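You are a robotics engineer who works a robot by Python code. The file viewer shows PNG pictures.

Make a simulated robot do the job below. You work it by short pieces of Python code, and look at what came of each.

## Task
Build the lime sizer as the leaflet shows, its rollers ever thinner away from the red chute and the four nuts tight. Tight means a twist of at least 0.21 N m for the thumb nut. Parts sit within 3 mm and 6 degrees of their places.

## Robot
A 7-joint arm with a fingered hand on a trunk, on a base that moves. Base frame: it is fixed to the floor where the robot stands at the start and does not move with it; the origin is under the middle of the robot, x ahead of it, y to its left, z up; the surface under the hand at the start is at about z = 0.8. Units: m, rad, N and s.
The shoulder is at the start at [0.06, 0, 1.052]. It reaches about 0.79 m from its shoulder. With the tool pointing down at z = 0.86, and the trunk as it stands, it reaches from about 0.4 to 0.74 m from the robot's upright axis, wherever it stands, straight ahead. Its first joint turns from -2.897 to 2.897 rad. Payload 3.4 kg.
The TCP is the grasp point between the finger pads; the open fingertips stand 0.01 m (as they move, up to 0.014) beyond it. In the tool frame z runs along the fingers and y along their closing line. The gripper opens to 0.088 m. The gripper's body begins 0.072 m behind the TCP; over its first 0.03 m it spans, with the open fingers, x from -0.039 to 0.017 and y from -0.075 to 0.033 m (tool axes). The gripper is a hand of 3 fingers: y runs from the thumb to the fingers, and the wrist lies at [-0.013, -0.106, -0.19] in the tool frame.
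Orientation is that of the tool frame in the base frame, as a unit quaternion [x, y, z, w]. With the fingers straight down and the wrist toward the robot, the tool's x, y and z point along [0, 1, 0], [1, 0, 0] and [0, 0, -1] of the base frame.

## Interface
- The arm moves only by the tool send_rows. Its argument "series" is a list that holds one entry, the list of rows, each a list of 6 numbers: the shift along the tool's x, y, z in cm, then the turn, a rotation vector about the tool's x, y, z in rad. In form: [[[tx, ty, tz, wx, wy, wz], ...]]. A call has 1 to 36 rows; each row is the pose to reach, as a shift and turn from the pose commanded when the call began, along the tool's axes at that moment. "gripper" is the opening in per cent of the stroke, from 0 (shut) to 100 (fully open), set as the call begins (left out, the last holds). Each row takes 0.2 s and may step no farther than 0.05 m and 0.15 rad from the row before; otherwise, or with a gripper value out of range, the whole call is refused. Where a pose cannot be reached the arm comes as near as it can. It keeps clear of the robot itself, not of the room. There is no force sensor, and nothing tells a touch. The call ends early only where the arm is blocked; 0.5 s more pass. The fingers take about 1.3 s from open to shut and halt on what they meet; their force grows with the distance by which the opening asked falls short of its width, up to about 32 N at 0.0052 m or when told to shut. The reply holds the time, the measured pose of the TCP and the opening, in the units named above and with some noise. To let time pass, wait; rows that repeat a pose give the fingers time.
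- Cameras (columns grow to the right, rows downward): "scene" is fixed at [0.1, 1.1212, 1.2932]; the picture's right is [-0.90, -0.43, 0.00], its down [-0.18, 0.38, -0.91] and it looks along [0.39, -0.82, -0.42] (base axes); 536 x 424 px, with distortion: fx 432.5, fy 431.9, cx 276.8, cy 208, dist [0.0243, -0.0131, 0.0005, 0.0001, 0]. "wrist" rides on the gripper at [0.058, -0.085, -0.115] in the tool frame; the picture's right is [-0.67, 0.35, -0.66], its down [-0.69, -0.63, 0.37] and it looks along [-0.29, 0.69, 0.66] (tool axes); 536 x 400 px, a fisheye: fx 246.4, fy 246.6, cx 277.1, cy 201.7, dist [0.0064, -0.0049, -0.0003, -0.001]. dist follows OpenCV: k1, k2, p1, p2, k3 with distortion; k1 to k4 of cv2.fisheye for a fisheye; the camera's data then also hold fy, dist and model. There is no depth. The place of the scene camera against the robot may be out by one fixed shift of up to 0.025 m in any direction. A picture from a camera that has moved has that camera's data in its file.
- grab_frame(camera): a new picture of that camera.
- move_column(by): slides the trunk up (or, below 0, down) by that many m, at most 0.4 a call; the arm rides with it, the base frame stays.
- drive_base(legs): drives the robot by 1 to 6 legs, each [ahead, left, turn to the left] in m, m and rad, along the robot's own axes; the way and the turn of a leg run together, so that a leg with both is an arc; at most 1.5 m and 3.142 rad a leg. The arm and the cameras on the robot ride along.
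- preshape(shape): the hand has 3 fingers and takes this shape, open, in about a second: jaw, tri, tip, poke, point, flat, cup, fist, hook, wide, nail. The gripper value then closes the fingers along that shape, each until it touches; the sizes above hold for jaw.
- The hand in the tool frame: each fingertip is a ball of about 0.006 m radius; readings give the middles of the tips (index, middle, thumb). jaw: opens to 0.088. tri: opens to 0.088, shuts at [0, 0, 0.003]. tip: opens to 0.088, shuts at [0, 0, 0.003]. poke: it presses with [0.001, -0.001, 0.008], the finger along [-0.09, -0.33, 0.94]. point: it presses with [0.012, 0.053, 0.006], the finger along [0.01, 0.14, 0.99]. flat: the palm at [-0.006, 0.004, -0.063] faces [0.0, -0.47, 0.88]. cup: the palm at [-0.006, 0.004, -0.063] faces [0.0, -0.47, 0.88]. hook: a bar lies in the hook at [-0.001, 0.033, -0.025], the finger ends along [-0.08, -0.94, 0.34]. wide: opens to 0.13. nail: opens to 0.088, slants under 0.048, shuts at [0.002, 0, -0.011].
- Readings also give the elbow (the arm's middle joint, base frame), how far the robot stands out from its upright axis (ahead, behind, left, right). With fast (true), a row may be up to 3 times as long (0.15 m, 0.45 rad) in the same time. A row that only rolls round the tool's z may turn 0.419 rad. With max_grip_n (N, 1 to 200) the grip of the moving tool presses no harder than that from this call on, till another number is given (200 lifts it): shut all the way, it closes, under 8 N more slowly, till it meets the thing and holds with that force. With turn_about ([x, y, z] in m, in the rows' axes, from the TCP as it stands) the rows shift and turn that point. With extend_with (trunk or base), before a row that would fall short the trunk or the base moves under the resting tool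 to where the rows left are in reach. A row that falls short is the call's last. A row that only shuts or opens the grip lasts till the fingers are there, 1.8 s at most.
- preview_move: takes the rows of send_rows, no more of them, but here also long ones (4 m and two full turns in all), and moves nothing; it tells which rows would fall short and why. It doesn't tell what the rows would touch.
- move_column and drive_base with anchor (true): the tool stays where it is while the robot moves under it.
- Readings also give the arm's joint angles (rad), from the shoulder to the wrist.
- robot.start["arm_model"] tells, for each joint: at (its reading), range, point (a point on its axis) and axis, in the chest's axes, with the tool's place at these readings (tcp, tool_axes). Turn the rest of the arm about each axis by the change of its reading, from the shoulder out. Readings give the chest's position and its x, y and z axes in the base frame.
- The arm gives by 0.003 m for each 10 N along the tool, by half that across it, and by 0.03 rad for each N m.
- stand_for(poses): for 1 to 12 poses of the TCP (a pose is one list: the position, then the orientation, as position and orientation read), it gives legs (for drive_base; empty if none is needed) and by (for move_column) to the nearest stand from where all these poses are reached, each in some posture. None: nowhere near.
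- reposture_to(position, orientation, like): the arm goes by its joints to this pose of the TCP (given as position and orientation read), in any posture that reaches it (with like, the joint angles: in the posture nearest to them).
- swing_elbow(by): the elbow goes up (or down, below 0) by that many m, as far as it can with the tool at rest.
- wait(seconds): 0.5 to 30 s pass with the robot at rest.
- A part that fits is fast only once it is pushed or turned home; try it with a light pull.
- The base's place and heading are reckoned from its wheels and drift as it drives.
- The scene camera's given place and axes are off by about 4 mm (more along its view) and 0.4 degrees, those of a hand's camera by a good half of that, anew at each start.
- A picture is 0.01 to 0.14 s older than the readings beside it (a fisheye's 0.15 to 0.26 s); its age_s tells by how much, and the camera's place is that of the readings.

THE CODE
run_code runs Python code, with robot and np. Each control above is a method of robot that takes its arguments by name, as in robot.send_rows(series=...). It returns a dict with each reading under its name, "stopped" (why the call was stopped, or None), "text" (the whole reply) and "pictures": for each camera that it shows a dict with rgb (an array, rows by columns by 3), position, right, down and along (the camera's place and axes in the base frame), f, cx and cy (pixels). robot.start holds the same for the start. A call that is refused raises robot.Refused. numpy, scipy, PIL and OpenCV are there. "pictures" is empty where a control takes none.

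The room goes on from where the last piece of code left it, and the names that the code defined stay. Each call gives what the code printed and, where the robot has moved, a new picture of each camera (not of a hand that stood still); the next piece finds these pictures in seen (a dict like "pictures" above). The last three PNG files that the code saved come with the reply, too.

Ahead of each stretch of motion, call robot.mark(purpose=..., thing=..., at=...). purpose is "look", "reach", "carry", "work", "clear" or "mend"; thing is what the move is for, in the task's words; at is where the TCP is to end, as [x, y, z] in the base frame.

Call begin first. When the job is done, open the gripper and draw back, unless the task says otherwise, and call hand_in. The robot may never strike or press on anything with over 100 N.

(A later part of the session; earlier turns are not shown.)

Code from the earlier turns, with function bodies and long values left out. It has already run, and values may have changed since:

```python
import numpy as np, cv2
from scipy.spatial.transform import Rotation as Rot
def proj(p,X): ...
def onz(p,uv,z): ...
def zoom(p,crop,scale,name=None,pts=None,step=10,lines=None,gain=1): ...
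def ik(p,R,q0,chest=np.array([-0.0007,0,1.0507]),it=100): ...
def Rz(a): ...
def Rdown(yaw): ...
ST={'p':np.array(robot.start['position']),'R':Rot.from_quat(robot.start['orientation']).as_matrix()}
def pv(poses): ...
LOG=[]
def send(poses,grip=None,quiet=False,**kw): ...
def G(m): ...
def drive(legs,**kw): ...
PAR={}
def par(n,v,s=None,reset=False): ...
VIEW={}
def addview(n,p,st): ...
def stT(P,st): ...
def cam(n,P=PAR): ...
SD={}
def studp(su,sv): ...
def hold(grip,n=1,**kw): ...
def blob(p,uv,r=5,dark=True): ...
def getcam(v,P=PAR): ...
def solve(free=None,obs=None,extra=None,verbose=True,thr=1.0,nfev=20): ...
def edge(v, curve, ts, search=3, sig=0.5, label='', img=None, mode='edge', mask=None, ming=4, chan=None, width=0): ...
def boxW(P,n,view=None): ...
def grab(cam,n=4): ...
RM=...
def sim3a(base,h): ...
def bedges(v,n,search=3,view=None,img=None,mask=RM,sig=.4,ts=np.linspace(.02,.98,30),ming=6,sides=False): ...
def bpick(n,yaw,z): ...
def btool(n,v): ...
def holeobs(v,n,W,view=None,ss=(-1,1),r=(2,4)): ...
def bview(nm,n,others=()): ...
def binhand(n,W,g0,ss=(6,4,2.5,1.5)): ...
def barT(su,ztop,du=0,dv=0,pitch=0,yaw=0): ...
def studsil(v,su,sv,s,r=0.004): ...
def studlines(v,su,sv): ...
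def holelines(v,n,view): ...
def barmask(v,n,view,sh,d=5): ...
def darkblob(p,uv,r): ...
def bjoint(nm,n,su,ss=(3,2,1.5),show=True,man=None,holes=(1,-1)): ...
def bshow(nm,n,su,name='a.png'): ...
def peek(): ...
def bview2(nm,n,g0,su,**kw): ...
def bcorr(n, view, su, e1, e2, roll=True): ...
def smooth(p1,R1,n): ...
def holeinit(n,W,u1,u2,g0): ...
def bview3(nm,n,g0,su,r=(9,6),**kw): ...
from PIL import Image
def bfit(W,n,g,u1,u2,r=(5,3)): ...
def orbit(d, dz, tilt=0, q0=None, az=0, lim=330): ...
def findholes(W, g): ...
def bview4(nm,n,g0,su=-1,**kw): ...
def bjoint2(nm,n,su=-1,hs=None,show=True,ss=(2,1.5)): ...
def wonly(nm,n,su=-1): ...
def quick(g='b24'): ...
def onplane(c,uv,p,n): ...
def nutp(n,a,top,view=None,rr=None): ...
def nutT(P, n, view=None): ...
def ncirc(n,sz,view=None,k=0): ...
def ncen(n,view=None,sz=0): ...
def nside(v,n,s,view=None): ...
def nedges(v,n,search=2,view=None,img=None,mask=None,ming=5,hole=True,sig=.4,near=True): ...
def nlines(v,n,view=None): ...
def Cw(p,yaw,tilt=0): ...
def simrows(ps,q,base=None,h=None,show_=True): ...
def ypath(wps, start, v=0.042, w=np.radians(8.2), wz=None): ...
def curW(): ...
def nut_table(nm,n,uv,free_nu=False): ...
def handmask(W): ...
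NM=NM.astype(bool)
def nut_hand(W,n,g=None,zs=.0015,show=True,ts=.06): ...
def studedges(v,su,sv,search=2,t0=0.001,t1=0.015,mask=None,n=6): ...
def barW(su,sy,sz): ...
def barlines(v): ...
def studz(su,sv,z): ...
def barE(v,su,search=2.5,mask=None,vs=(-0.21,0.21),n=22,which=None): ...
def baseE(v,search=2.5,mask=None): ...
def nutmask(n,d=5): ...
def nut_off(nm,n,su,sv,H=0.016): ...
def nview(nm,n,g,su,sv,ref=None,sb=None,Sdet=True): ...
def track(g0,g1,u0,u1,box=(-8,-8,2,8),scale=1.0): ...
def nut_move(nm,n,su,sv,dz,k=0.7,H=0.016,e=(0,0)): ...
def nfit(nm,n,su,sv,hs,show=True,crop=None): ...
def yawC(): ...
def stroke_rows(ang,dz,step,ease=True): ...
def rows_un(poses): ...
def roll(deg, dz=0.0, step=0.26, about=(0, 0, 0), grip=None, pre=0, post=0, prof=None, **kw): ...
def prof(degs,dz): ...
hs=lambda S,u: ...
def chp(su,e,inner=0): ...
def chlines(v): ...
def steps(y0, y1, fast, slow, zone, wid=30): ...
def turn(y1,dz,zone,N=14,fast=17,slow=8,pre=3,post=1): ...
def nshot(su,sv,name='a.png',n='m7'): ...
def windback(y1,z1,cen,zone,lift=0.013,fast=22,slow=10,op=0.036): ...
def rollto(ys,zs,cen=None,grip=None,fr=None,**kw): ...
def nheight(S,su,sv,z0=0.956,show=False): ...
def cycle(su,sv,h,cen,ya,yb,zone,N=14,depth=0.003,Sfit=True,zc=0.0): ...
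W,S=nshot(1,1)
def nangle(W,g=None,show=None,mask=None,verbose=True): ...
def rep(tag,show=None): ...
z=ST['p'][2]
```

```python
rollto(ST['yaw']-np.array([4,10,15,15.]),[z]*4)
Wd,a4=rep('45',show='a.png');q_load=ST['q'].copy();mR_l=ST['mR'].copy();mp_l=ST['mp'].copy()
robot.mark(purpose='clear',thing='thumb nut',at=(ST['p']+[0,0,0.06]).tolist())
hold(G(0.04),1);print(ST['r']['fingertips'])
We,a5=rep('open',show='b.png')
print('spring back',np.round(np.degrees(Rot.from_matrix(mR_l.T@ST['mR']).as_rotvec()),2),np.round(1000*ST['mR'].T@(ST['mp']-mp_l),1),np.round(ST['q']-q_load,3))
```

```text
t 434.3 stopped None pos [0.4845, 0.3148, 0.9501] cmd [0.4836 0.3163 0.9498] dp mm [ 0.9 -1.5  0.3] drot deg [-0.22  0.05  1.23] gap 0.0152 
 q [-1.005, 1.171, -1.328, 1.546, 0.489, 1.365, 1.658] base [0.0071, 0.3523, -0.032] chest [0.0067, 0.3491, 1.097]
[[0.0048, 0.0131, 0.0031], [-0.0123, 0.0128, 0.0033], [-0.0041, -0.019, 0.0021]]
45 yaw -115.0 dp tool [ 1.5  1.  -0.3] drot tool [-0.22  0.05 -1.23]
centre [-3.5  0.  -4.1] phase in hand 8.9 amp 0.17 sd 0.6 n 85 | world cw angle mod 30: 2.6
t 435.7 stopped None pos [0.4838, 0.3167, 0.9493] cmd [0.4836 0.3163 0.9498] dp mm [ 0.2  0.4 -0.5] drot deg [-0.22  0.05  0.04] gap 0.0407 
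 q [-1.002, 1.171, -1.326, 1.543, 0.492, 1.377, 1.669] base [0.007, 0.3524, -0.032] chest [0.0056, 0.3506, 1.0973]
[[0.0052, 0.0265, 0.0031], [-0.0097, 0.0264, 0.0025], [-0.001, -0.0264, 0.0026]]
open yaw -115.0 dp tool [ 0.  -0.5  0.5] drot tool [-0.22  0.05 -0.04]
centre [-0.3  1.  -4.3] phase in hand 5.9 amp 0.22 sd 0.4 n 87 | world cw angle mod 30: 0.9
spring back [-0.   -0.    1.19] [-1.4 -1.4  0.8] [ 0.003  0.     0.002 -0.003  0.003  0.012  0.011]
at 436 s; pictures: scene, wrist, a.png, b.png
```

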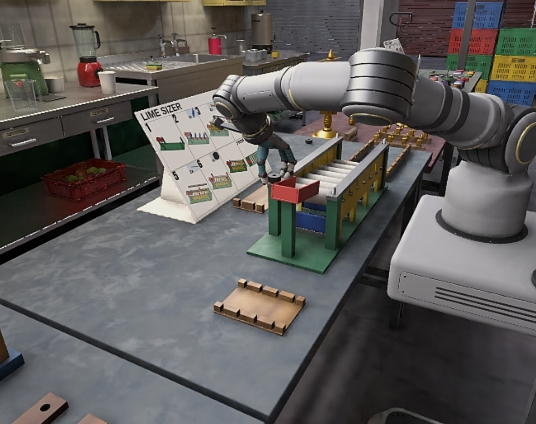

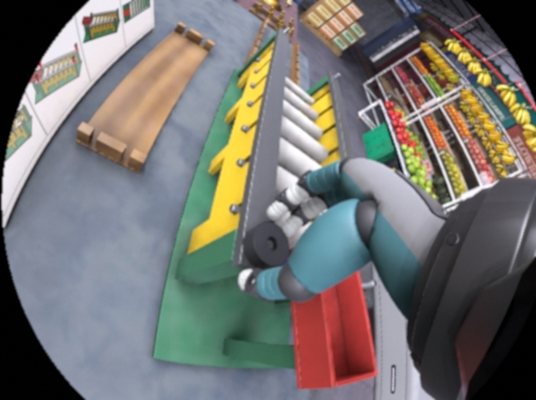

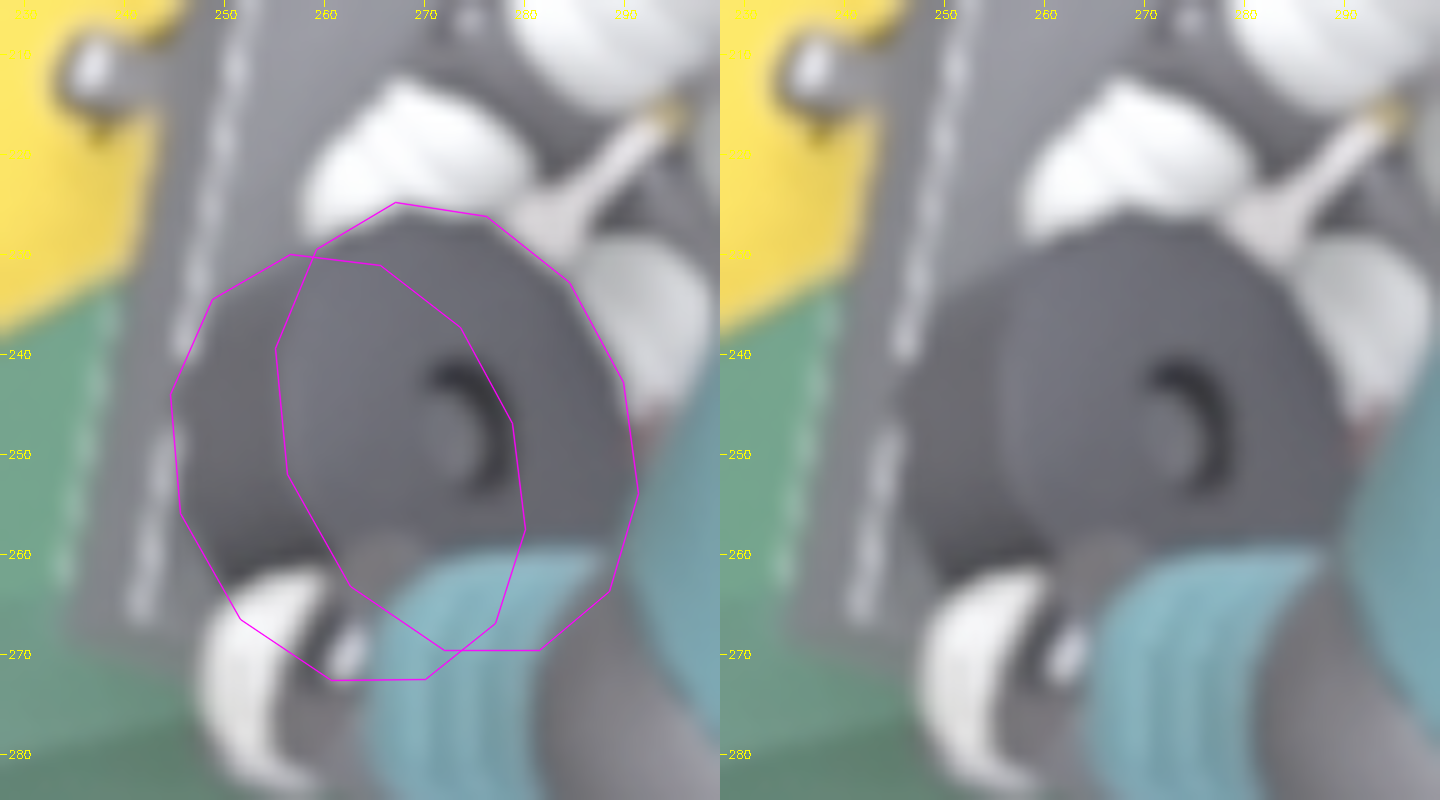

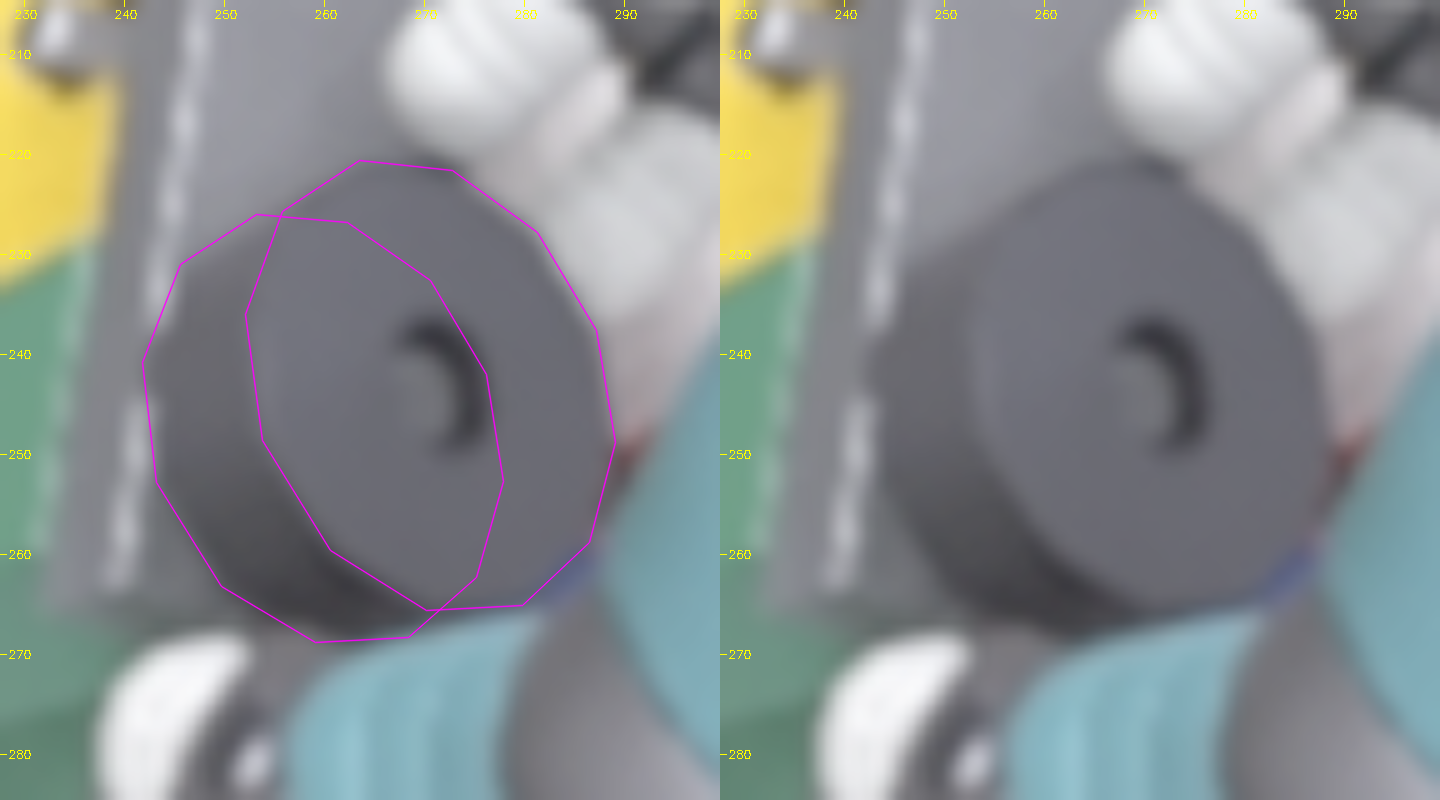

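```python
S=VIEW['SW100']['p'];cs_=cam('SW100')
zoom(S,(255,125,325,165),16,'a.png',step=5,gain=1.5)
ims=[]
guess=np.array([[0.80,-0.21,0.8175],[0.84,-0.37,0.8175],[0.70,-0.42,0.8175]])
for n in VIEW:
    if VIEW[n]['p'].get('model')!='fisheye' or 'v_'+n not in PAR:continue
    c=cam(n);U=proj(c,guess);d=guess-c['position'];ang=np.degrees(np.arccos(d@c['along']/np.linalg.norm(d,axis=1)))
    ok=[(ang[i]<62 and 8<U[i,0]<528 and 8<U[i,1]<392 and not RM[int(U[i,1]),int(U[i,0])]) for i in range(3)]
    if any(ok):ims.append((np.linalg.norm(d,axis=1).min(),n,ok,np.round(U)))
ims.sort(key=lambda a:a[0])
for a in ims[:14]:print(a[1],round(a[0],2),a[2],a[3].tolist(),np.round(cam(a[1])['position'],2))
```

```text
W26 0.46 [np.False_, np.False_, True] [[103.0, -17.0], [154.0, -23.0], [209.0, 12.0]] [0.47 0.06 0.97]
W27 0.47 [np.False_, np.False_, True] [[126.0, -14.0], [176.0, -16.0], [228.0, 21.0]] [0.46 0.07 0.97]
W29 0.47 [np.False_, np.False_, True] [[129.0, -13.0], [179.0, -15.0], [231.0, 21.0]] [0.45 0.07 0.97]
W21 0.52 [np.False_, np.False_, True] [[139.0, -22.0], [176.0, -25.0], [223.0, 8.0]] [0.48 0.17 0.97]
W35 0.52 [False, False, True] [[353.0, 267.0], [386.0, 287.0], [391.0, 345.0]] [0.49 0.13 1.06]
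W77 0.53 [True, True, True] [[95.0, 44.0], [147.0, 11.0], [199.0, 39.0]] [0.48 0.02 1.16]
W33 0.53 [False, True, True] [[347.0, 269.0], [381.0, 289.0], [386.0, 346.0]] [0.49 0.13 1.08]
W22 0.53 [np.False_, np.False_, True] [[161.0, -16.0], [197.0, -17.0], [244.0, 16.0]] [0.46 0.17 0.97]
W32 0.59 [False, True, True] [[307.0, 280.0], [345.0, 297.0], [347.0, 350.0]] [0.49 0.13 1.19]
W46 0.62 [True, True, False] [[242.0, 127.0], [283.0, 165.0], [281.0, 208.0]] [ 0.25 -0.17  1.17]
W85 0.62 [False, False, True] [[366.0, 239.0], [392.0, 261.0], [399.0, 310.0]] [0.39 0.19 1.07]
W84 0.63 [False, False, True] [[363.0, 240.0], [390.0, 261.0], [396.0, 310.0]] [0.39 0.19 1.07]
W83 0.63 [False, False, True] [[362.0, 241.0], [389.0, 262.0], [395.0, 311.0]] [0.39 0.19 1.08]
W82 0.63 [False, False, True] [[357.0, 234.0], [385.0, 254.0], [393.0, 303.0]] [0.39 0.19 1.09]
at 436 s; pictures: a.png
```

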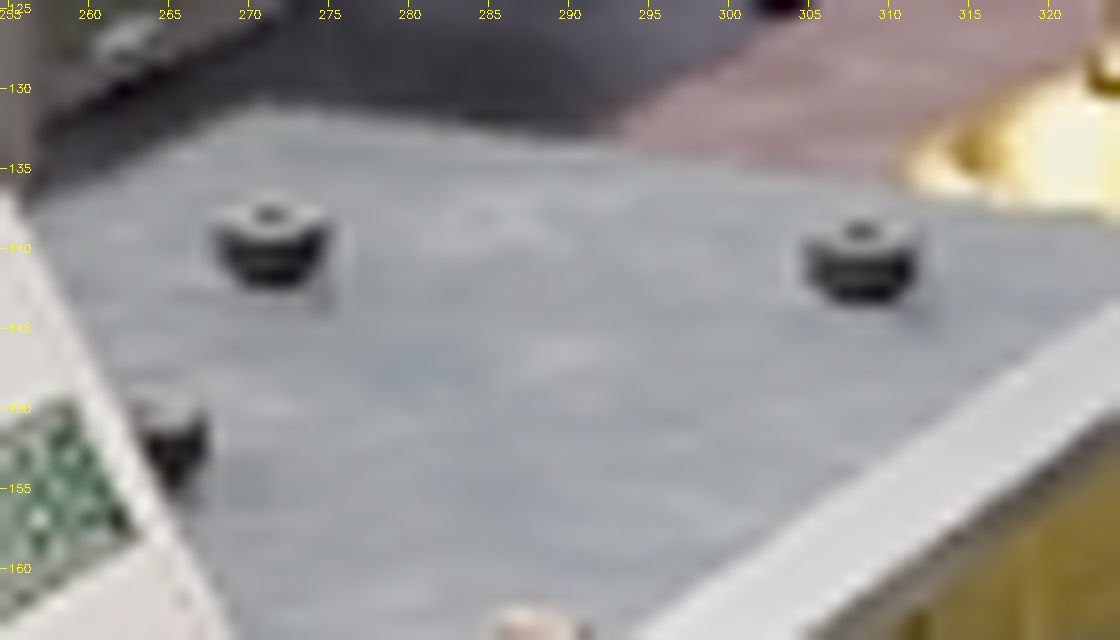

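```python
def dark_c(p,uv,r=7):
    g=cv2.GaussianBlur(p['rgb'].astype(float).mean(2),(0,0),1.5);u,v=np.round(uv).astype(int);w=g[max(v-r,0):v+r+1,u-r:u+r+1];k=np.unravel_index(np.argmin(w),w.shape)
    return blob(p,(u-r+k[1],max(v-r,0)+k[0]),6)
NP=[]
sc_uv=[(263.6,151.5),(271.4,139.8),(308.3,140.8)]
rows=[]
for i in range(3):
    par('Q',guess[i]-[0,0,0.007],[.05,.05,.002],reset=True);E=[('SW100',lambda P:P['Q'],np.array(sc_uv[i]),.5,'S')];row=[]
    for n in ['W77','W46','W33','W0','W2']:
        U=proj(cam(n),guess[i])
        if not(8<U[0]<528 and 8<U[1]<392) or RM[int(U[1]),int(U[0])]:row.append(np.zeros((240,240,3),np.uint8));continue
        u=dark_c(VIEW[n]['p'],U);E.append((n,lambda P:P['Q'],u,1,n));uu=np.round(u).astype(int);uu=np.clip(uu,15,[520,384]);row.append(zoom(VIEW[n]['p'],(uu[0]-15,uu[1]-15,uu[0]+15,uu[1]+15),8,None,step=0,pts=[u]))
    solve(['Q'],E,[],verbose=True);print(PAR['Q'],SD['Q']);NP.append(PAR['Q'].copy());rows.append(np.hstack(row))
Image.fromarray(np.vstack(rows)).save('a.png')
zoom(VIEW['W46']['p'],(0,0,536,400),2,'b.png',step=0);zoom(VIEW['W77']['p'],(0,0,536,400),2,'c.png',step=0)
```

```text
rms 1.066
   SW100 S [263.6 151.5] [1.8 0.6]
   W77 W77 [101.9  52.4] [ 0.2 -1.1]
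   W0 W0 [244.9 172.6] [ 0.4 -1.8]
[ 0.7817 -0.2155  0.8094] [0.0024 0.0017 0.0016]
rms 6.325
   SW100 S [271.4 139.8] [-4.4 -3.2]
   W77 W77 [148.2  16.9] [ -0.3 -11.4]
   W46 W46 [290.2 155.1] [-1.9 12.3]
   W33 W33 [386.9 282.8] [-3.8  2.8]
   W2 W2 [383.2 276.4] [-3.   7.5]
[ 0.8649 -0.3947  0.8116] [0.0051 0.0046 0.0019]
rms 0.447
[ 0.69   -0.4116  0.8103] [0.0021 0.0041 0.0018]
at 436 s; pictures: a.png, b.png, c.png
```

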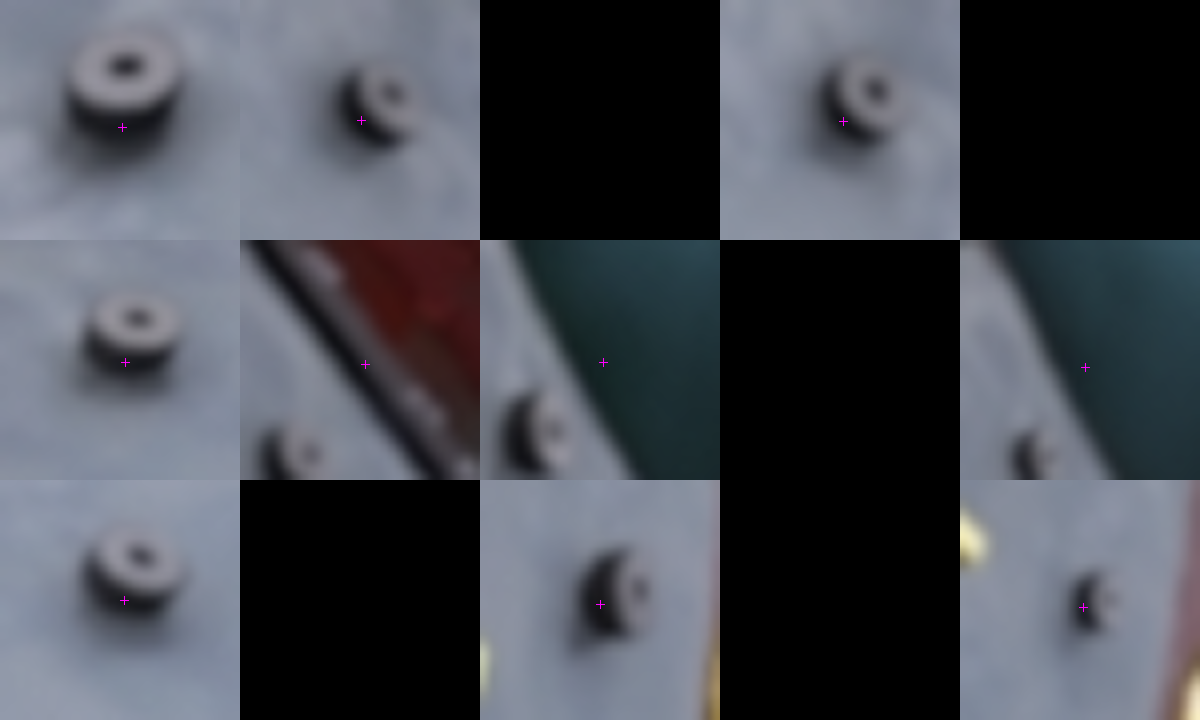

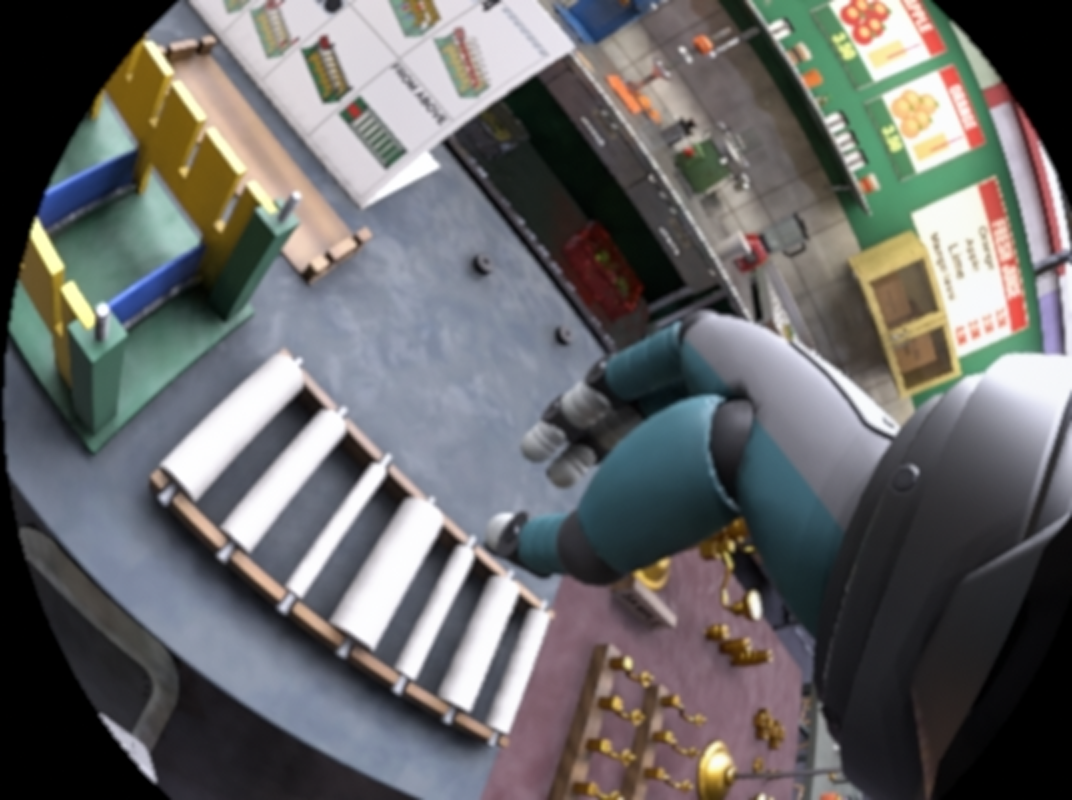

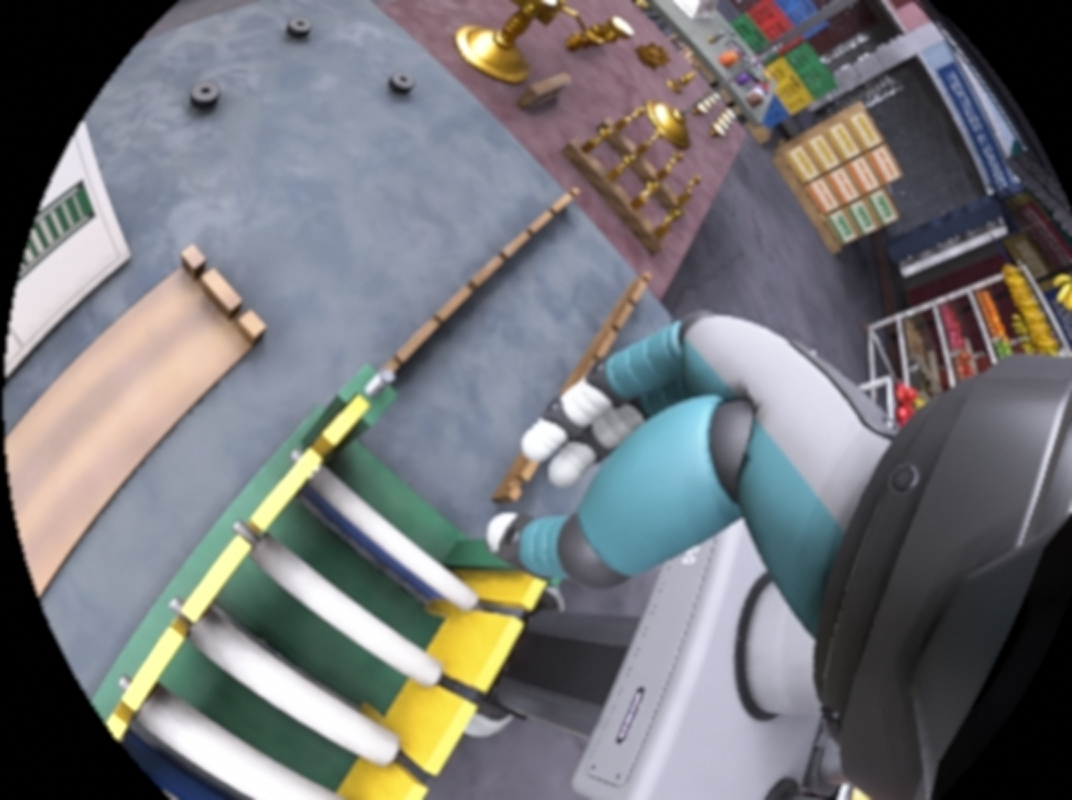

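```python
obs={0:[('W77',(102.3,44.7)),('W46',(243.0,131.3)),('W0',(248.9,168.6))],1:[('W77',(149.9,11.4)),('W46',(283.3,166.4)),('W33',(380.8,291.3)),('SW100',(271.4,138.0))],2:[('W77',(201.3,39.6)),('W33',(388.8,345.5)),('SW100',(308.3,139.0))]}
NP=[]
for i in range(3):
    par('Q',guess[i],[.05,.05,.002],reset=True);E=[]
    for n,u in obs[i]:
        u2=darkblob(VIEW[n]['p'],u,1) if n[0]=='W' else np.array(u);print(n,u,np.round(u2,1),np.round(onz(cam(n),np.array(u,float),0.8175),4));E.append((n,lambda P:P['Q'],np.array(u,float),.5,n))
    solve(['Q'],E,[],verbose=True);print(PAR['Q'],SD['Q']);NP.append(PAR['Q'].copy())
S2_=VIEW['SW91']['p'];Sx=grab('scene',6)
print([ (L['stands out'],L['robot x, y, heading']) for L in LOG[::12]])
```

```text
W77 (102.3, 44.7) [102.3  44.7] [ 0.7907 -0.2205  0.8175]
W46 (243.0, 131.3) [242.9 130. ] [ 0.7887 -0.2199  0.8175]
W0 (248.9, 168.6) [249.2 168.7] [ 0.7889 -0.218   0.8175]
rms 0.328
[ 0.7894 -0.2194  0.8178] [0.0018 0.001  0.0015]
W77 (149.9, 11.4) [149.8  11.2] [ 0.8347 -0.3762  0.8175]
W46 (283.3, 166.4) [283.8 166. ] [ 0.8358 -0.3741  0.8175]
W33 (380.8, 291.3) [378.9 290.2] [ 0.8321 -0.3703  0.8175]
SW100 (271.4, 138.0) [271.4 138. ] [ 0.8307 -0.3654  0.8175]
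rms 0.406
[ 0.8349 -0.3748  0.8169] [0.0017 0.0018 0.0013]
W77 (201.3, 39.6) [201.2  38.9] [ 0.6954 -0.4225  0.8175]
W33 (388.8, 345.5) [386.2 347.2] [ 0.7059 -0.4385  0.8175]
SW100 (308.3, 139.0) [308.3 139. ] [ 0.6931 -0.4132  0.8175]
rms 1.263
   W33 W33 [388.8 345.5] [-2.5  1.3]
[ 0.6979 -0.4244  0.8173] [0.0019 0.0034 0.0018]
[([0.476, 0.245, 0.237, 0.237], [0.0002, -0.0042, 0.004]), ([0.413, 0.245, 0.414, 0.262], [0.0005, 0.2428, -0.007]), ([0.449, 0.245, 0.409, 0.262], [0.0005, 0.2429, -0.007]), ([0.467, 0.245, 0.262, 0.318], [0.0005, 0.2429, -0.007]), ([0.516, 0.245, 0.262, 0.262], [0.0005, 0.2429, -0.007]), ([0.393, 0.245, 0.263, 0.262], [0.0005, 0.2429, -0.007]), ([0.481, 0.245, 0.28, 0.264], [0.0002, -0.1331, 0.0]), ([0.482, 0.245, 0.264, 0.264], [0.0002, -0.1331, 0.0]), ([0.544, 0.245, 0.408, 0.264], [0.0003, -0.1331, 0.0]), ([0.473, 0.245, 0.264, 0.285], [0.0002, -0.1331, 0.0]), ([0.504, 0.245, 0.264, 0.264], [0.0002, -0.1331, 0.0]), ([0.414, 0.263, 0.26, 0.302], [0.114, 0.3705, -0.015]), ([0.275, 0.263, 0.26, 0.306], [0.114, 0.3705, -0.015]), ([0.41, 0.275, 0.277, 0.397], [-0.2823, 0.253, -0.021]), ([0.383, 0.271, 0.279, 0.283], [0.0071, 0.3523, -0.032]), ([0.638, 0.271, 0.279, 0.277], [0.0071, 0.3523, -0.032]), ([0.618, 0.271, 0.279, 0.277], [0.0071, 0.3523, -0.032])]
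at 436 s; pictures: none, as the robot has not moved
```

```python
def ypath(wps,start,v=0.042,w=np.radians(8.2)):
    # world waypoints (p,yaw[,v[,tilt]])
    from scipy.ndimage import uniform_filter1d
    P=[np.array(start[0],float)]+[np.array(a[0],float) for a in wps];Y=[start[1]]+[a[1] for a in wps];TL=[start[2] if len(start)>2 else 0]+[a[3] if len(a)>3 else 0 for a in wps];T=[0]
    for i,a in enumerate(wps):
        vv=a[2] if len(a)>2 and a[2] else v;T.append(T[-1]+max(np.linalg.norm(P[i+1]-P[i])/vv,np.radians(np.hypot(Y[i+1]-Y[i],TL[i+1]-TL[i]))/w,1e-3))
    X=np.c_[np.array(P),Y,TL];tt_=np.linspace(-0.9,T[-1]+0.9,int((T[-1]+1.8)*20)+1);Z=np.stack([np.interp(tt_,T,X[:,k]) for k in range(5)],1)
    Z=uniform_filter1d(Z,35,axis=0,mode='nearest');N=int(np.ceil((T[-1]+1.8)*1.0));idx=np.round(np.linspace(0,len(Z)-1,N+1)).astype(int)[1:]
    Z[-1]=X[-1];return [Cw(Z[i,:3],Z[i,3],Z[i,4]) for i in idx]
st=curW();print(st)
ps=ypath([((st[0][0],st[0][1],0.985),st[1]+5,0.02),((0.47,0.30,1.04),-70),((0.45,0.26,1.05),-18)],st)
Q=simrows(ps,ST['q'].copy());print(len(ps),pv(ps)[:100]);q1=Q[-1]
b=np.array([0.835,-0.3748,0.8115])
for bx,by in[(0.11,-0.14),(0.12,-0.145),(0.127,-0.15)]:
  for h in(1.075,1.098):
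    ya=np.degrees(np.arctan2(b[1]-by,b[0]-bx-0.06));res=[]
    for tl in(4,6,8,10,12,14,16,18):
        R=Rdown(ya)@Rot.from_rotvec([-np.radians(tl),0,0]).as_matrix();q,e=ik(b-[bx,by,h],R,np.array([0.3,1.4,0,0.6,0,0.3,0.]),np.zeros(3),300);res.append((tl,round(e*1000,1),round(q[3],2)))
    print(bx,by,h,round(ya),[tuple(map(float,r)) for r in res])
```

```text
(array([0.4817, 0.3231, 0.9498]), np.float64(-114.28145947165662))
  q [-2.04  0.19 -2.33  2.2   0.25  0.43 -0.15] err 0.0001 step 0.23 margin [0.82 0.89 0.24 0.36 2.37 0.63 1.33] elbow zmin 1.19
15 every row is in reach
fingertips at the last pose, as now bent (base frame): [[0.478, 0.25, 1.047], 
0.11 -0.14 1.075 -19 [(4.0, 16.3, 0.03), (6.0, 11.5, 0.03), (8.0, 5.9, 0.13), (10.0, 0.2, 0.24), (12.0, 0.0, 0.5), (14.0, 0.0, 0.6), (16.0, 0.0, 0.68), (18.0, 0.0, 0.74)]
0.11 -0.14 1.098 -19 [(4.0, 19.9, 0.03), (6.0, 14.8, 0.03), (8.0, 9.6, 0.03), (10.0, 4.8, 0.15), (12.0, 0.1, 0.31), (14.0, 0.1, 0.5), (16.0, 0.0, 0.59), (18.0, 0.0, 0.66)]
0.12 -0.145 1.075 -19 [(4.0, 5.7, 0.13), (6.0, 0.1, 0.31), (8.0, 0.0, 0.52), (10.0, 0.1, 0.63), (12.0, 0.0, 0.71), (14.0, 0.0, 0.77), (16.0, 0.0, 0.83), (18.0, 0.0, 0.88)]
0.12 -0.145 1.098 -19 [(4.0, 10.5, 0.03), (6.0, 3.6, 0.17), (8.0, 0.1, 0.39), (10.0, 0.0, 0.54), (12.0, 0.0, 0.63), (14.0, 0.0, 0.71), (16.0, 0.0, 0.76), (18.0, 0.0, 0.81)]
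0.127 -0.15 1.075 -19 [(4.0, 0.0, 0.44), (6.0, 0.0, 0.59), (8.0, 0.0, 0.68), (10.0, 0.0, 0.76), (12.0, 0.0, 0.82), (14.0, 0.0, 0.87), (16.0, 0.0, 0.92), (18.0, 0.0, 0.96)]
0.127 -0.15 1.098 -19 [(4.0, 0.8, 0.24), (6.0, 0.0, 0.49), (8.0, 0.0, 0.61), (10.0, 0.0, 0.69), (12.0, 0.0, 0.76), (14.0, 0.0, 0.82), (16.0, 0.0, 0.86), (18.0, 0.0, 0.9)]
at 436 s; pictures: scene, wrist
```

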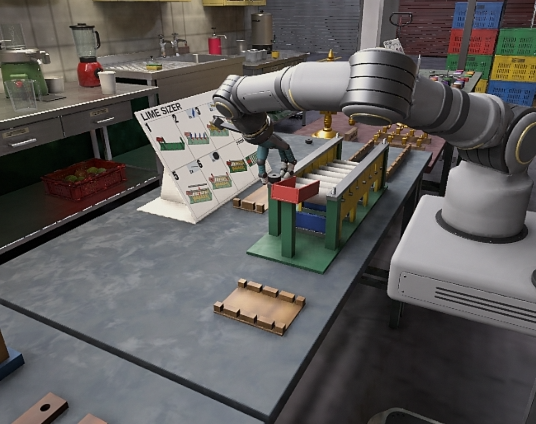

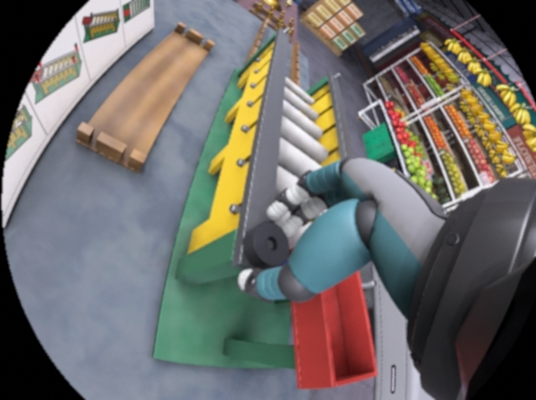

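```python
def wsim(wps,start,q,base,h):
    sv=ST['st'];par('st9',[0,0,0,0],[1]*4,reset=True);ST['st']=9;ps=ypath(wps,start);ST['st']=sv
    return simrows(ps,q,base,h)[-1]
sN=studp(-1,1)(PAR)
for end,ye in[((0.45,0.26,1.05),-18),((0.53,0.22,1.03),-18),((0.55,0.2,1.0),-10),((0.53,0.22,1.03),0)]:
    print(end,ye);B0=(0.0045,0.356,-0.02)
    q=wsim([((st[0][0],st[0][1],0.985),st[1]+5,0.02),((0.5,0.29,1.02),-70),(end,ye)],st,ST['q'].copy(),B0,1.098)
    B1=(0.12,-0.145,0);s1=(np.array(end)+[B1[0]-B0[0],B1[1]-B0[1],0],ye)
    q=wsim([((0.81,-0.366,0.92),-19,0,9),((b[0],b[1],0.84),-19,0,9),(b,-19,0,9)],s1,q,B1,1.098)
    q=wsim([((0.82,-0.37,0.88),-19,0,9),((0.6,-0.15,1.03),30,0,9),((0.40,0.17,1.02),100,0,9)],(b,-19,9),q,B1,1.098)
    B2=(0.115,-0.04,0)
    q=wsim([((sN[0],sN[1],0.985),150,0,9)],((0.395,0.275,1.02),100,9),q,B2,1.098)
    q=wsim([((sN[0],sN[1],0.955),230,0,0)],((sN[0],sN[1],0.985),150,9),q,B2,1.098)
    q=wsim([((sN[0],sN[1],0.955),-115,0,0)],((sN[0],sN[1],0.955),230,0),q,B2,1.098)
```

```text
(0.45, 0.26, 1.05) -18
  q [-2.01  0.19 -2.31  2.2   0.29  0.43 -0.19] err 0.0001 step 0.26 margin [0.85 0.89 0.25 0.36 2.37 0.63 1.33] elbow zmin 1.20
  q [-2.58 -1.47 -2.57  0.67 -1.01  0.33  0.46] err 0.0089 step 0.45 margin [0.27 0.   0.   0.36 1.8  1.57 2.26] elbow zmin 1.10
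  q [-2.44 -1.06 -1.43  2.18 -0.73  0.64 -0.47] err 0.0023 step 0.25 margin [0.27 0.   0.   0.23 1.82 1.37 2.47] elbow zmin 1.10
  q [-2.86 -1.13 -1.67  1.8  -0.4   0.97 -1.32] err 0.0685 step 0.29 margin [0.   0.14 0.89 0.39 2.13 0.99 1.68] elbow zmin 1.16
  q [-2.86 -0.76 -1.75  1.84 -0.49  1.27 -2.37] err 0.2467 step 0.14 margin [0.   0.33 0.82 0.73 2.38 0.73 0.63] elbow zmin 1.21
  q [-1.65  1.03 -0.9   1.17  0.57  1.88  2.81] err 0.2250 step 1.00 margin [0.   0.11 0.82 0.23 1.2  0.12 0.2 ] elbow zmin 1.16
(0.53, 0.22, 1.03) -18
  q [-0.38  0.29 -0.75  1.87  0.46  0.44 -0.35] err 0.0001 step 0.26 margin [1.7  0.89 1.13 0.64 2.37 0.63 1.33] elbow zmin 1.20
  q [ 0.23  1.55 -0.52  0.48  0.85  0.4  -0.36] err 0.0001 step 0.20 margin [2.48 0.51 1.81 0.44 1.99 1.57 2.38] elbow zmin 1.07
  q [ 0.23  0.09  0.88  2.18  1.    0.77 -1.81] err 0.0001 step 0.27 margin [2.19 0.51 1.68 0.23 1.71 1.17 1.13] elbow zmin 1.09
  q [-0.18  0.66  0.83  1.69  0.36  1.11 -1.89] err 0.0000 step 0.12 margin [2.63 1.4  1.68 0.39 1.86 0.9  1.12] elbow zmin 1.29
  q [-0.66  0.99  0.8   1.17 -0.35  1.79 -2.59] err 0.0001 step 0.09 margin [2.2  1.07 1.74 0.87 2.5  0.22 0.41] elbow zmin 1.22
  q [-1.73  1.14 -1.11  1.17  0.73  1.95  2.71] err 0.0001 step 0.67 margin [0.43 0.92 1.36 0.28 2.14 0.06 0.29] elbow zmin 1.19
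(0.55, 0.2, 1.0) -10
  q [ 0.02  0.4  -0.39  1.77  0.65  0.43 -0.7 ] err 0.0001 step 0.32 margin [1.7  0.89 1.13 0.65 2.21 0.63 1.33] elbow zmin 1.20
  q [ 0.24  1.55 -0.49  0.48  0.8   0.39 -0.35] err 0.0001 step 0.21 margin [2.62 0.51 2.08 0.44 2.04 1.57 2.27] elbow zmin 1.07
  q [ 0.36  0.11  1.02  2.18  0.97  0.76 -1.79] err 0.0001 step 0.25 margin [2.06 0.51 1.55 0.23 1.69 1.15 1.13] elbow zmin 1.09
  q [-0.14  0.7   0.89  1.69  0.31  1.1  -1.85] err 0.0000 step 0.13 margin [2.5  1.36 1.55 0.39 1.89 0.91 1.16] elbow zmin 1.28
  q [-0.64  1.01  0.86  1.17 -0.39  1.8  -2.57] err 0.0001 step 0.10 margin [2.22 1.05 1.67 0.87 2.47 0.21 0.44] elbow zmin 1.22
  q [-1.72  1.13 -1.08  1.17  0.7   1.94  2.73] err 0.0001 step 0.67 margin [0.45 0.93 1.39 0.28 2.16 0.07 0.28] elbow zmin 1.20
(0.53, 0.22, 1.03) 0
  q [-0.1   0.29 -0.53  1.82  0.75  0.57 -0.93] err 0.0001 step 0.32 margin [1.7  0.89 1.13 0.61 2.11 0.63 1.33] elbow zmin 1.20
  q [ 0.21  1.57 -0.63  0.48  0.99  0.42 -0.4 ] err 0.0001 step 0.20 margin [2.66 0.49 1.93 0.44 1.83 1.44 2.03] elbow zmin 1.07
  q [-0.12  0.07  0.52  2.18  1.04  0.8  -1.83] err 0.0001 step 0.29 margin [2.51 0.49 1.93 0.23 1.61 1.19 1.15] elbow zmin 1.09
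  q [-0.36  0.58  0.58  1.69  0.54  1.16 -2.  ] err 0.0000 step 0.09 margin [2.5  1.48 1.99 0.39 1.82 0.85 1.  ] elbow zmin 1.30
  q [-0.76  0.92  0.6   1.17 -0.22  1.77 -2.68] err 0.0001 step 0.09 margin [2.1  1.14 1.96 0.87 2.33 0.24 0.32] elbow zmin 1.23
  q [-1.76  1.2  -1.2   1.17  0.8   1.98  2.67] err 0.0001 step 0.65 margin [0.39 0.86 1.29 0.28 2.   0.02 0.32] elbow zmin 1.18
at 436 s; pictures: none, as the robot has not moved
```

```python
ps=ypath([((st[0][0],st[0][1],0.985),st[1]+5,0.02),((0.5,0.29,1.02),-70),((0.54,0.21,1.02),-5)],st)
Q=simrows(ps,ST['q'].copy());t=pv(ps);print(len(ps),t[:60])
if t.startswith('every'):
    send(ps,G(0.043))
    robot.mark(purpose='reach',thing='thumb nut',at=[0.835,-0.375,0.812])
    drive([[0.103,-0.49,0.02]]);print(ST['r']['stands out'])
    par('st6',PAR['st5'],[.015,.015,.02,.001],reset=True);ST['st']=6
    W=grab('wrist',8);S=grab('scene',8);addview('W110',W,6);addview('SW110',S,6)
    NP=[np.array([0.7894,-0.2194,0.8175]),np.array([0.835,-0.3748,0.8175]),np.array([0.696,-0.422,0.8175])]
    zoom(W,(0,0,536,400),2,'a.png',step=20,pts=proj(cam('W110'),np.array(NP)),lines=studlines('W110',1,-1))
```

```text
q [-0.06  0.34 -0.48  1.79  0.7   0.51 -0.8 ] err 0.0001 step 0.31 margin [1.7  0.89 1.14 0.64 2.16 0.63 1.33] elbow zmin 1.19
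17 every row is in reach
fingertips at the last pose, as now be
t 439.5 stopped None pos [0.5404, 0.2027, 1.0205] cmd [0.5405 0.2024 1.02  ] dp mm [-0.1  0.3  0.5] drot deg [ 0.08  0.08 -0.03] gap 0.0433 
 q [-0.073, 0.337, -0.494, 1.792, 0.698, 0.511, -0.799] base [0.0071, 0.3523, -0.032] chest [0.0048, 0.3495, 1.0973]
t 442.5 stopped None pos [0.6363, -0.2686, 1.0199] cmd [ 0.6363 -0.2686  1.0199] dp mm [0. 0. 0.] drot deg [0. 0. 0.] gap 0.0433 
 q [-0.073, 0.337, -0.496, 1.792, 0.698, 0.511, -0.798] base [0.0981, -0.1331, -0.006] chest [0.0986, -0.1345, 1.096]
[0.594, 0.254, 0.258, 0.252]
at 442 s; pictures: scene, wrist, a.png
```

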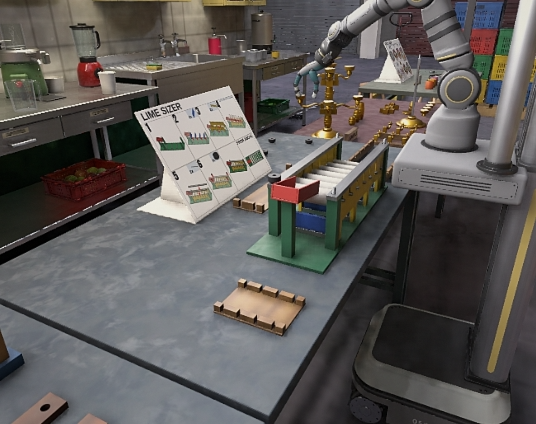

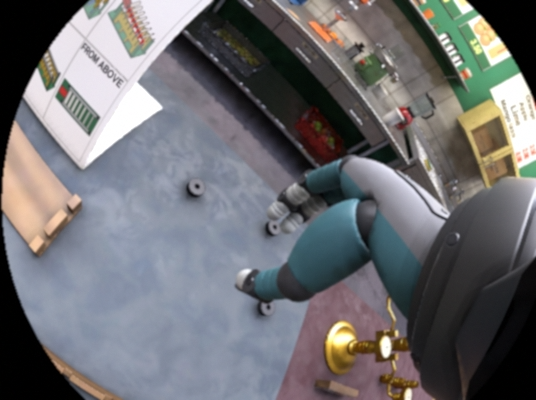

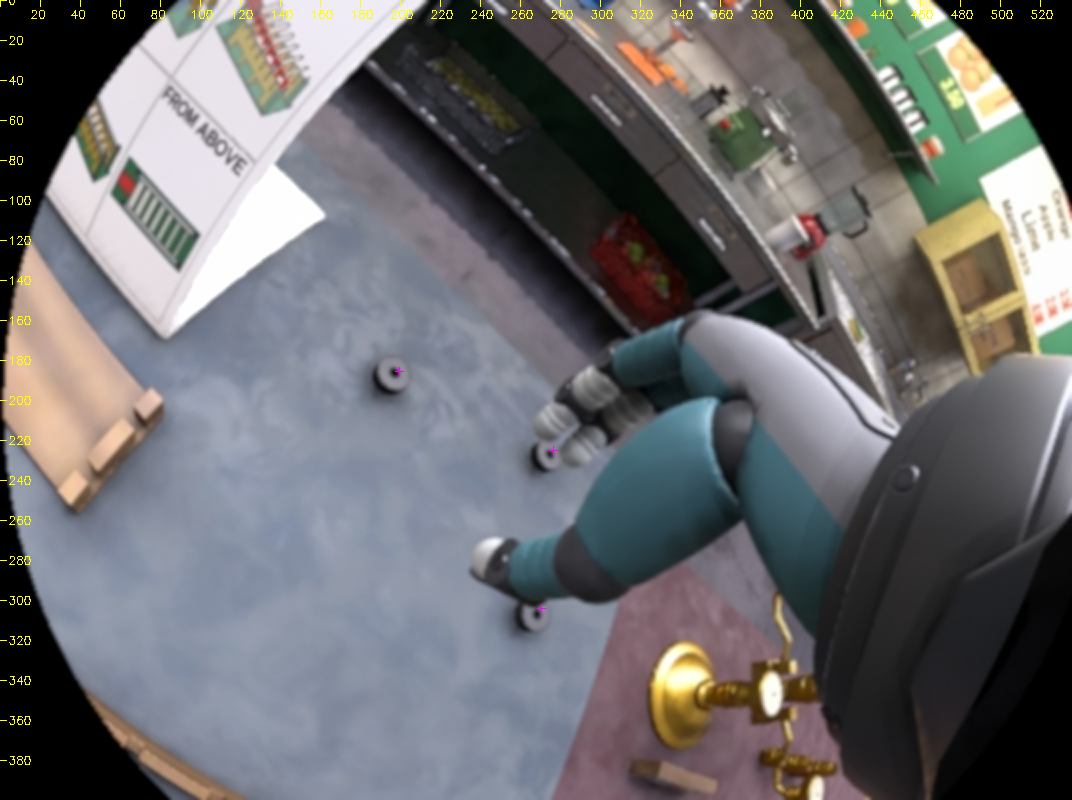

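```python
us=[darkblob(W,u,2) for u in[(197.3,186.5),(275,227),(268.5,307)]];print(us)
solve(['st6'],[('W110',(lambda P,X=X:X),u,.7,'n') for X,u in zip(NP,us)],[],verbose=True);print(PAR['st6'],SD['st6'])
R_,o=stT(PAR,6);bw=R_@np.array(ST['r']['chest position'])+o;hd=ST['r']['robot x, y, heading'][2]+PAR['st6'][2];print('chest world',bw,hd)
cs_=cam('SW110');Rb=Rz(hd)
box=lambda x0,x1,y0,y1,z:proj(cs_,np.array([np.r_[bw[:2],0]+Rb@np.array([x,y,z]) for x,y in((x0,y0),(x1,y0),(x1,y1),(x0,y1),(x0,y0))]))
L=[box(-0.16,0.18,-0.16,0.16,bw[2]-0.19),box(-0.16,0.18,-0.16,0.16,bw[2]-0.26),box(-0.245,0.272,-0.22,0.22,0.2)]
zoom(S,(340,100,536,424),4,'a.png',step=20,lines=L,gain=1.6)
zoom(S,(360,120,450,210),10,'b.png',step=10,lines=L,gain=1.3)
```

```text
[array([196.8539, 185.9062]), array([274.4344, 226.5656]), array([268.1245, 307.3115])]
rms 0.364
[ 0.0033  0.0014  0.0195 -0.0004] [0.0035 0.0027 0.0071 0.0009]
chest world [ 0.1071 -0.1393  1.0956] 0.013470450070326238
at 442 s; pictures: a.png, b.png
```

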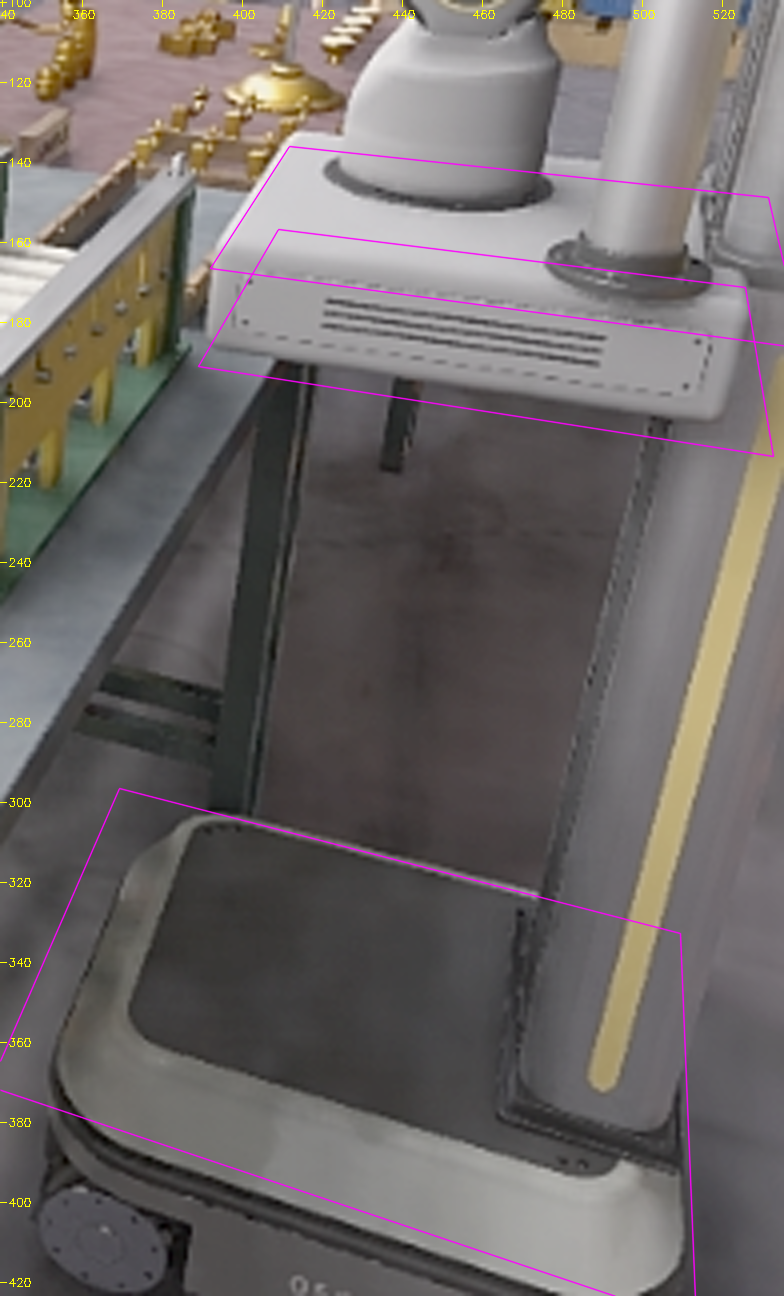

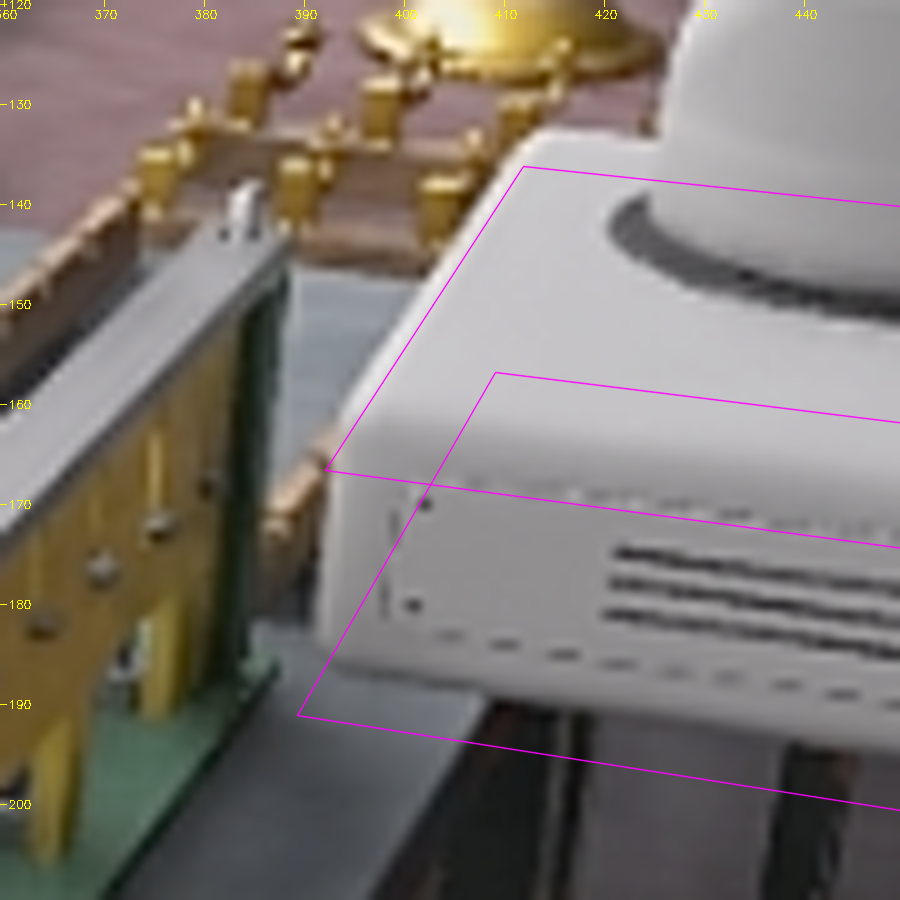

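```python
nb=onz(cam('W110'),us[1],0.8175);print(nb)
st=curW();b=np.r_[nb[:2],0.8115]
for sh in[(0,0),(0.012,-0.008),(0.017,-0.01)]:
    for tl in(5,7,9,11,13):
        bb=b-[sh[0],sh[1],0];ps=ypath([((bb[0]-0.03,bb[1]+0.01,0.90),-19,0,tl),(bb,-19,0,tl)],st);t=pv(ps)
        print(sh,tl,t[:110].split('\n')[0]);
        if t.startswith('every'):simrows(ps,ST['q'].copy());break
```

```text
[ 0.8349 -0.3743  0.8175]
(0, 0) 5 would fall short: row 8, 9, 10 (row 8: the arm is stretched; short by 0.004 m and 0.0 rad; no clear posture re
(0, 0) 7 would fall short: row 9, 10 (row 9: the arm is stretched; short by 0.02 m and 0.0 rad; no clear posture reache
(0, 0) 9 would fall short: row 9, 10 (row 9: the arm is stretched; short by 0.01 m and 0.0 rad; the last pose is in rea
(0, 0) 11 would fall short: row 10 (row 10: the arm is stretched; short by 0.01 m and 0.0 rad; the last pose is in reach
(0, 0) 13 every row is in reach
  q [ 0.29  1.69 -0.7   0.24  0.94  0.41 -0.26] err 0.0001 step 0.27 margin [2.57 0.37 1.87 0.21 1.8  1.5  2.07] elbow zmin 1.04
(0.012, -0.008) 5 would fall short: row 9, 10 (row 9: the arm is stretched; short by 0.004 m and 0.0 rad; the last pose is in re
(0.012, -0.008) 7 every row is in reach
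  q [ 0.29  1.66 -0.68  0.24  0.85  0.53 -0.19] err 0.0006 step 0.26 margin [2.58 0.4  1.88 0.21 1.93 1.47 2.17] elbow zmin 1.05
(0.017, -0.01) 5 every row is in reach
  q [ 0.29  1.65 -0.68  0.24  0.82  0.58 -0.17] err 0.0006 step 0.28 margin [2.58 0.41 1.89 0.21 1.96 1.43 2.18] elbow zmin 1.05
at 442 s; pictures: scene, wrist
```

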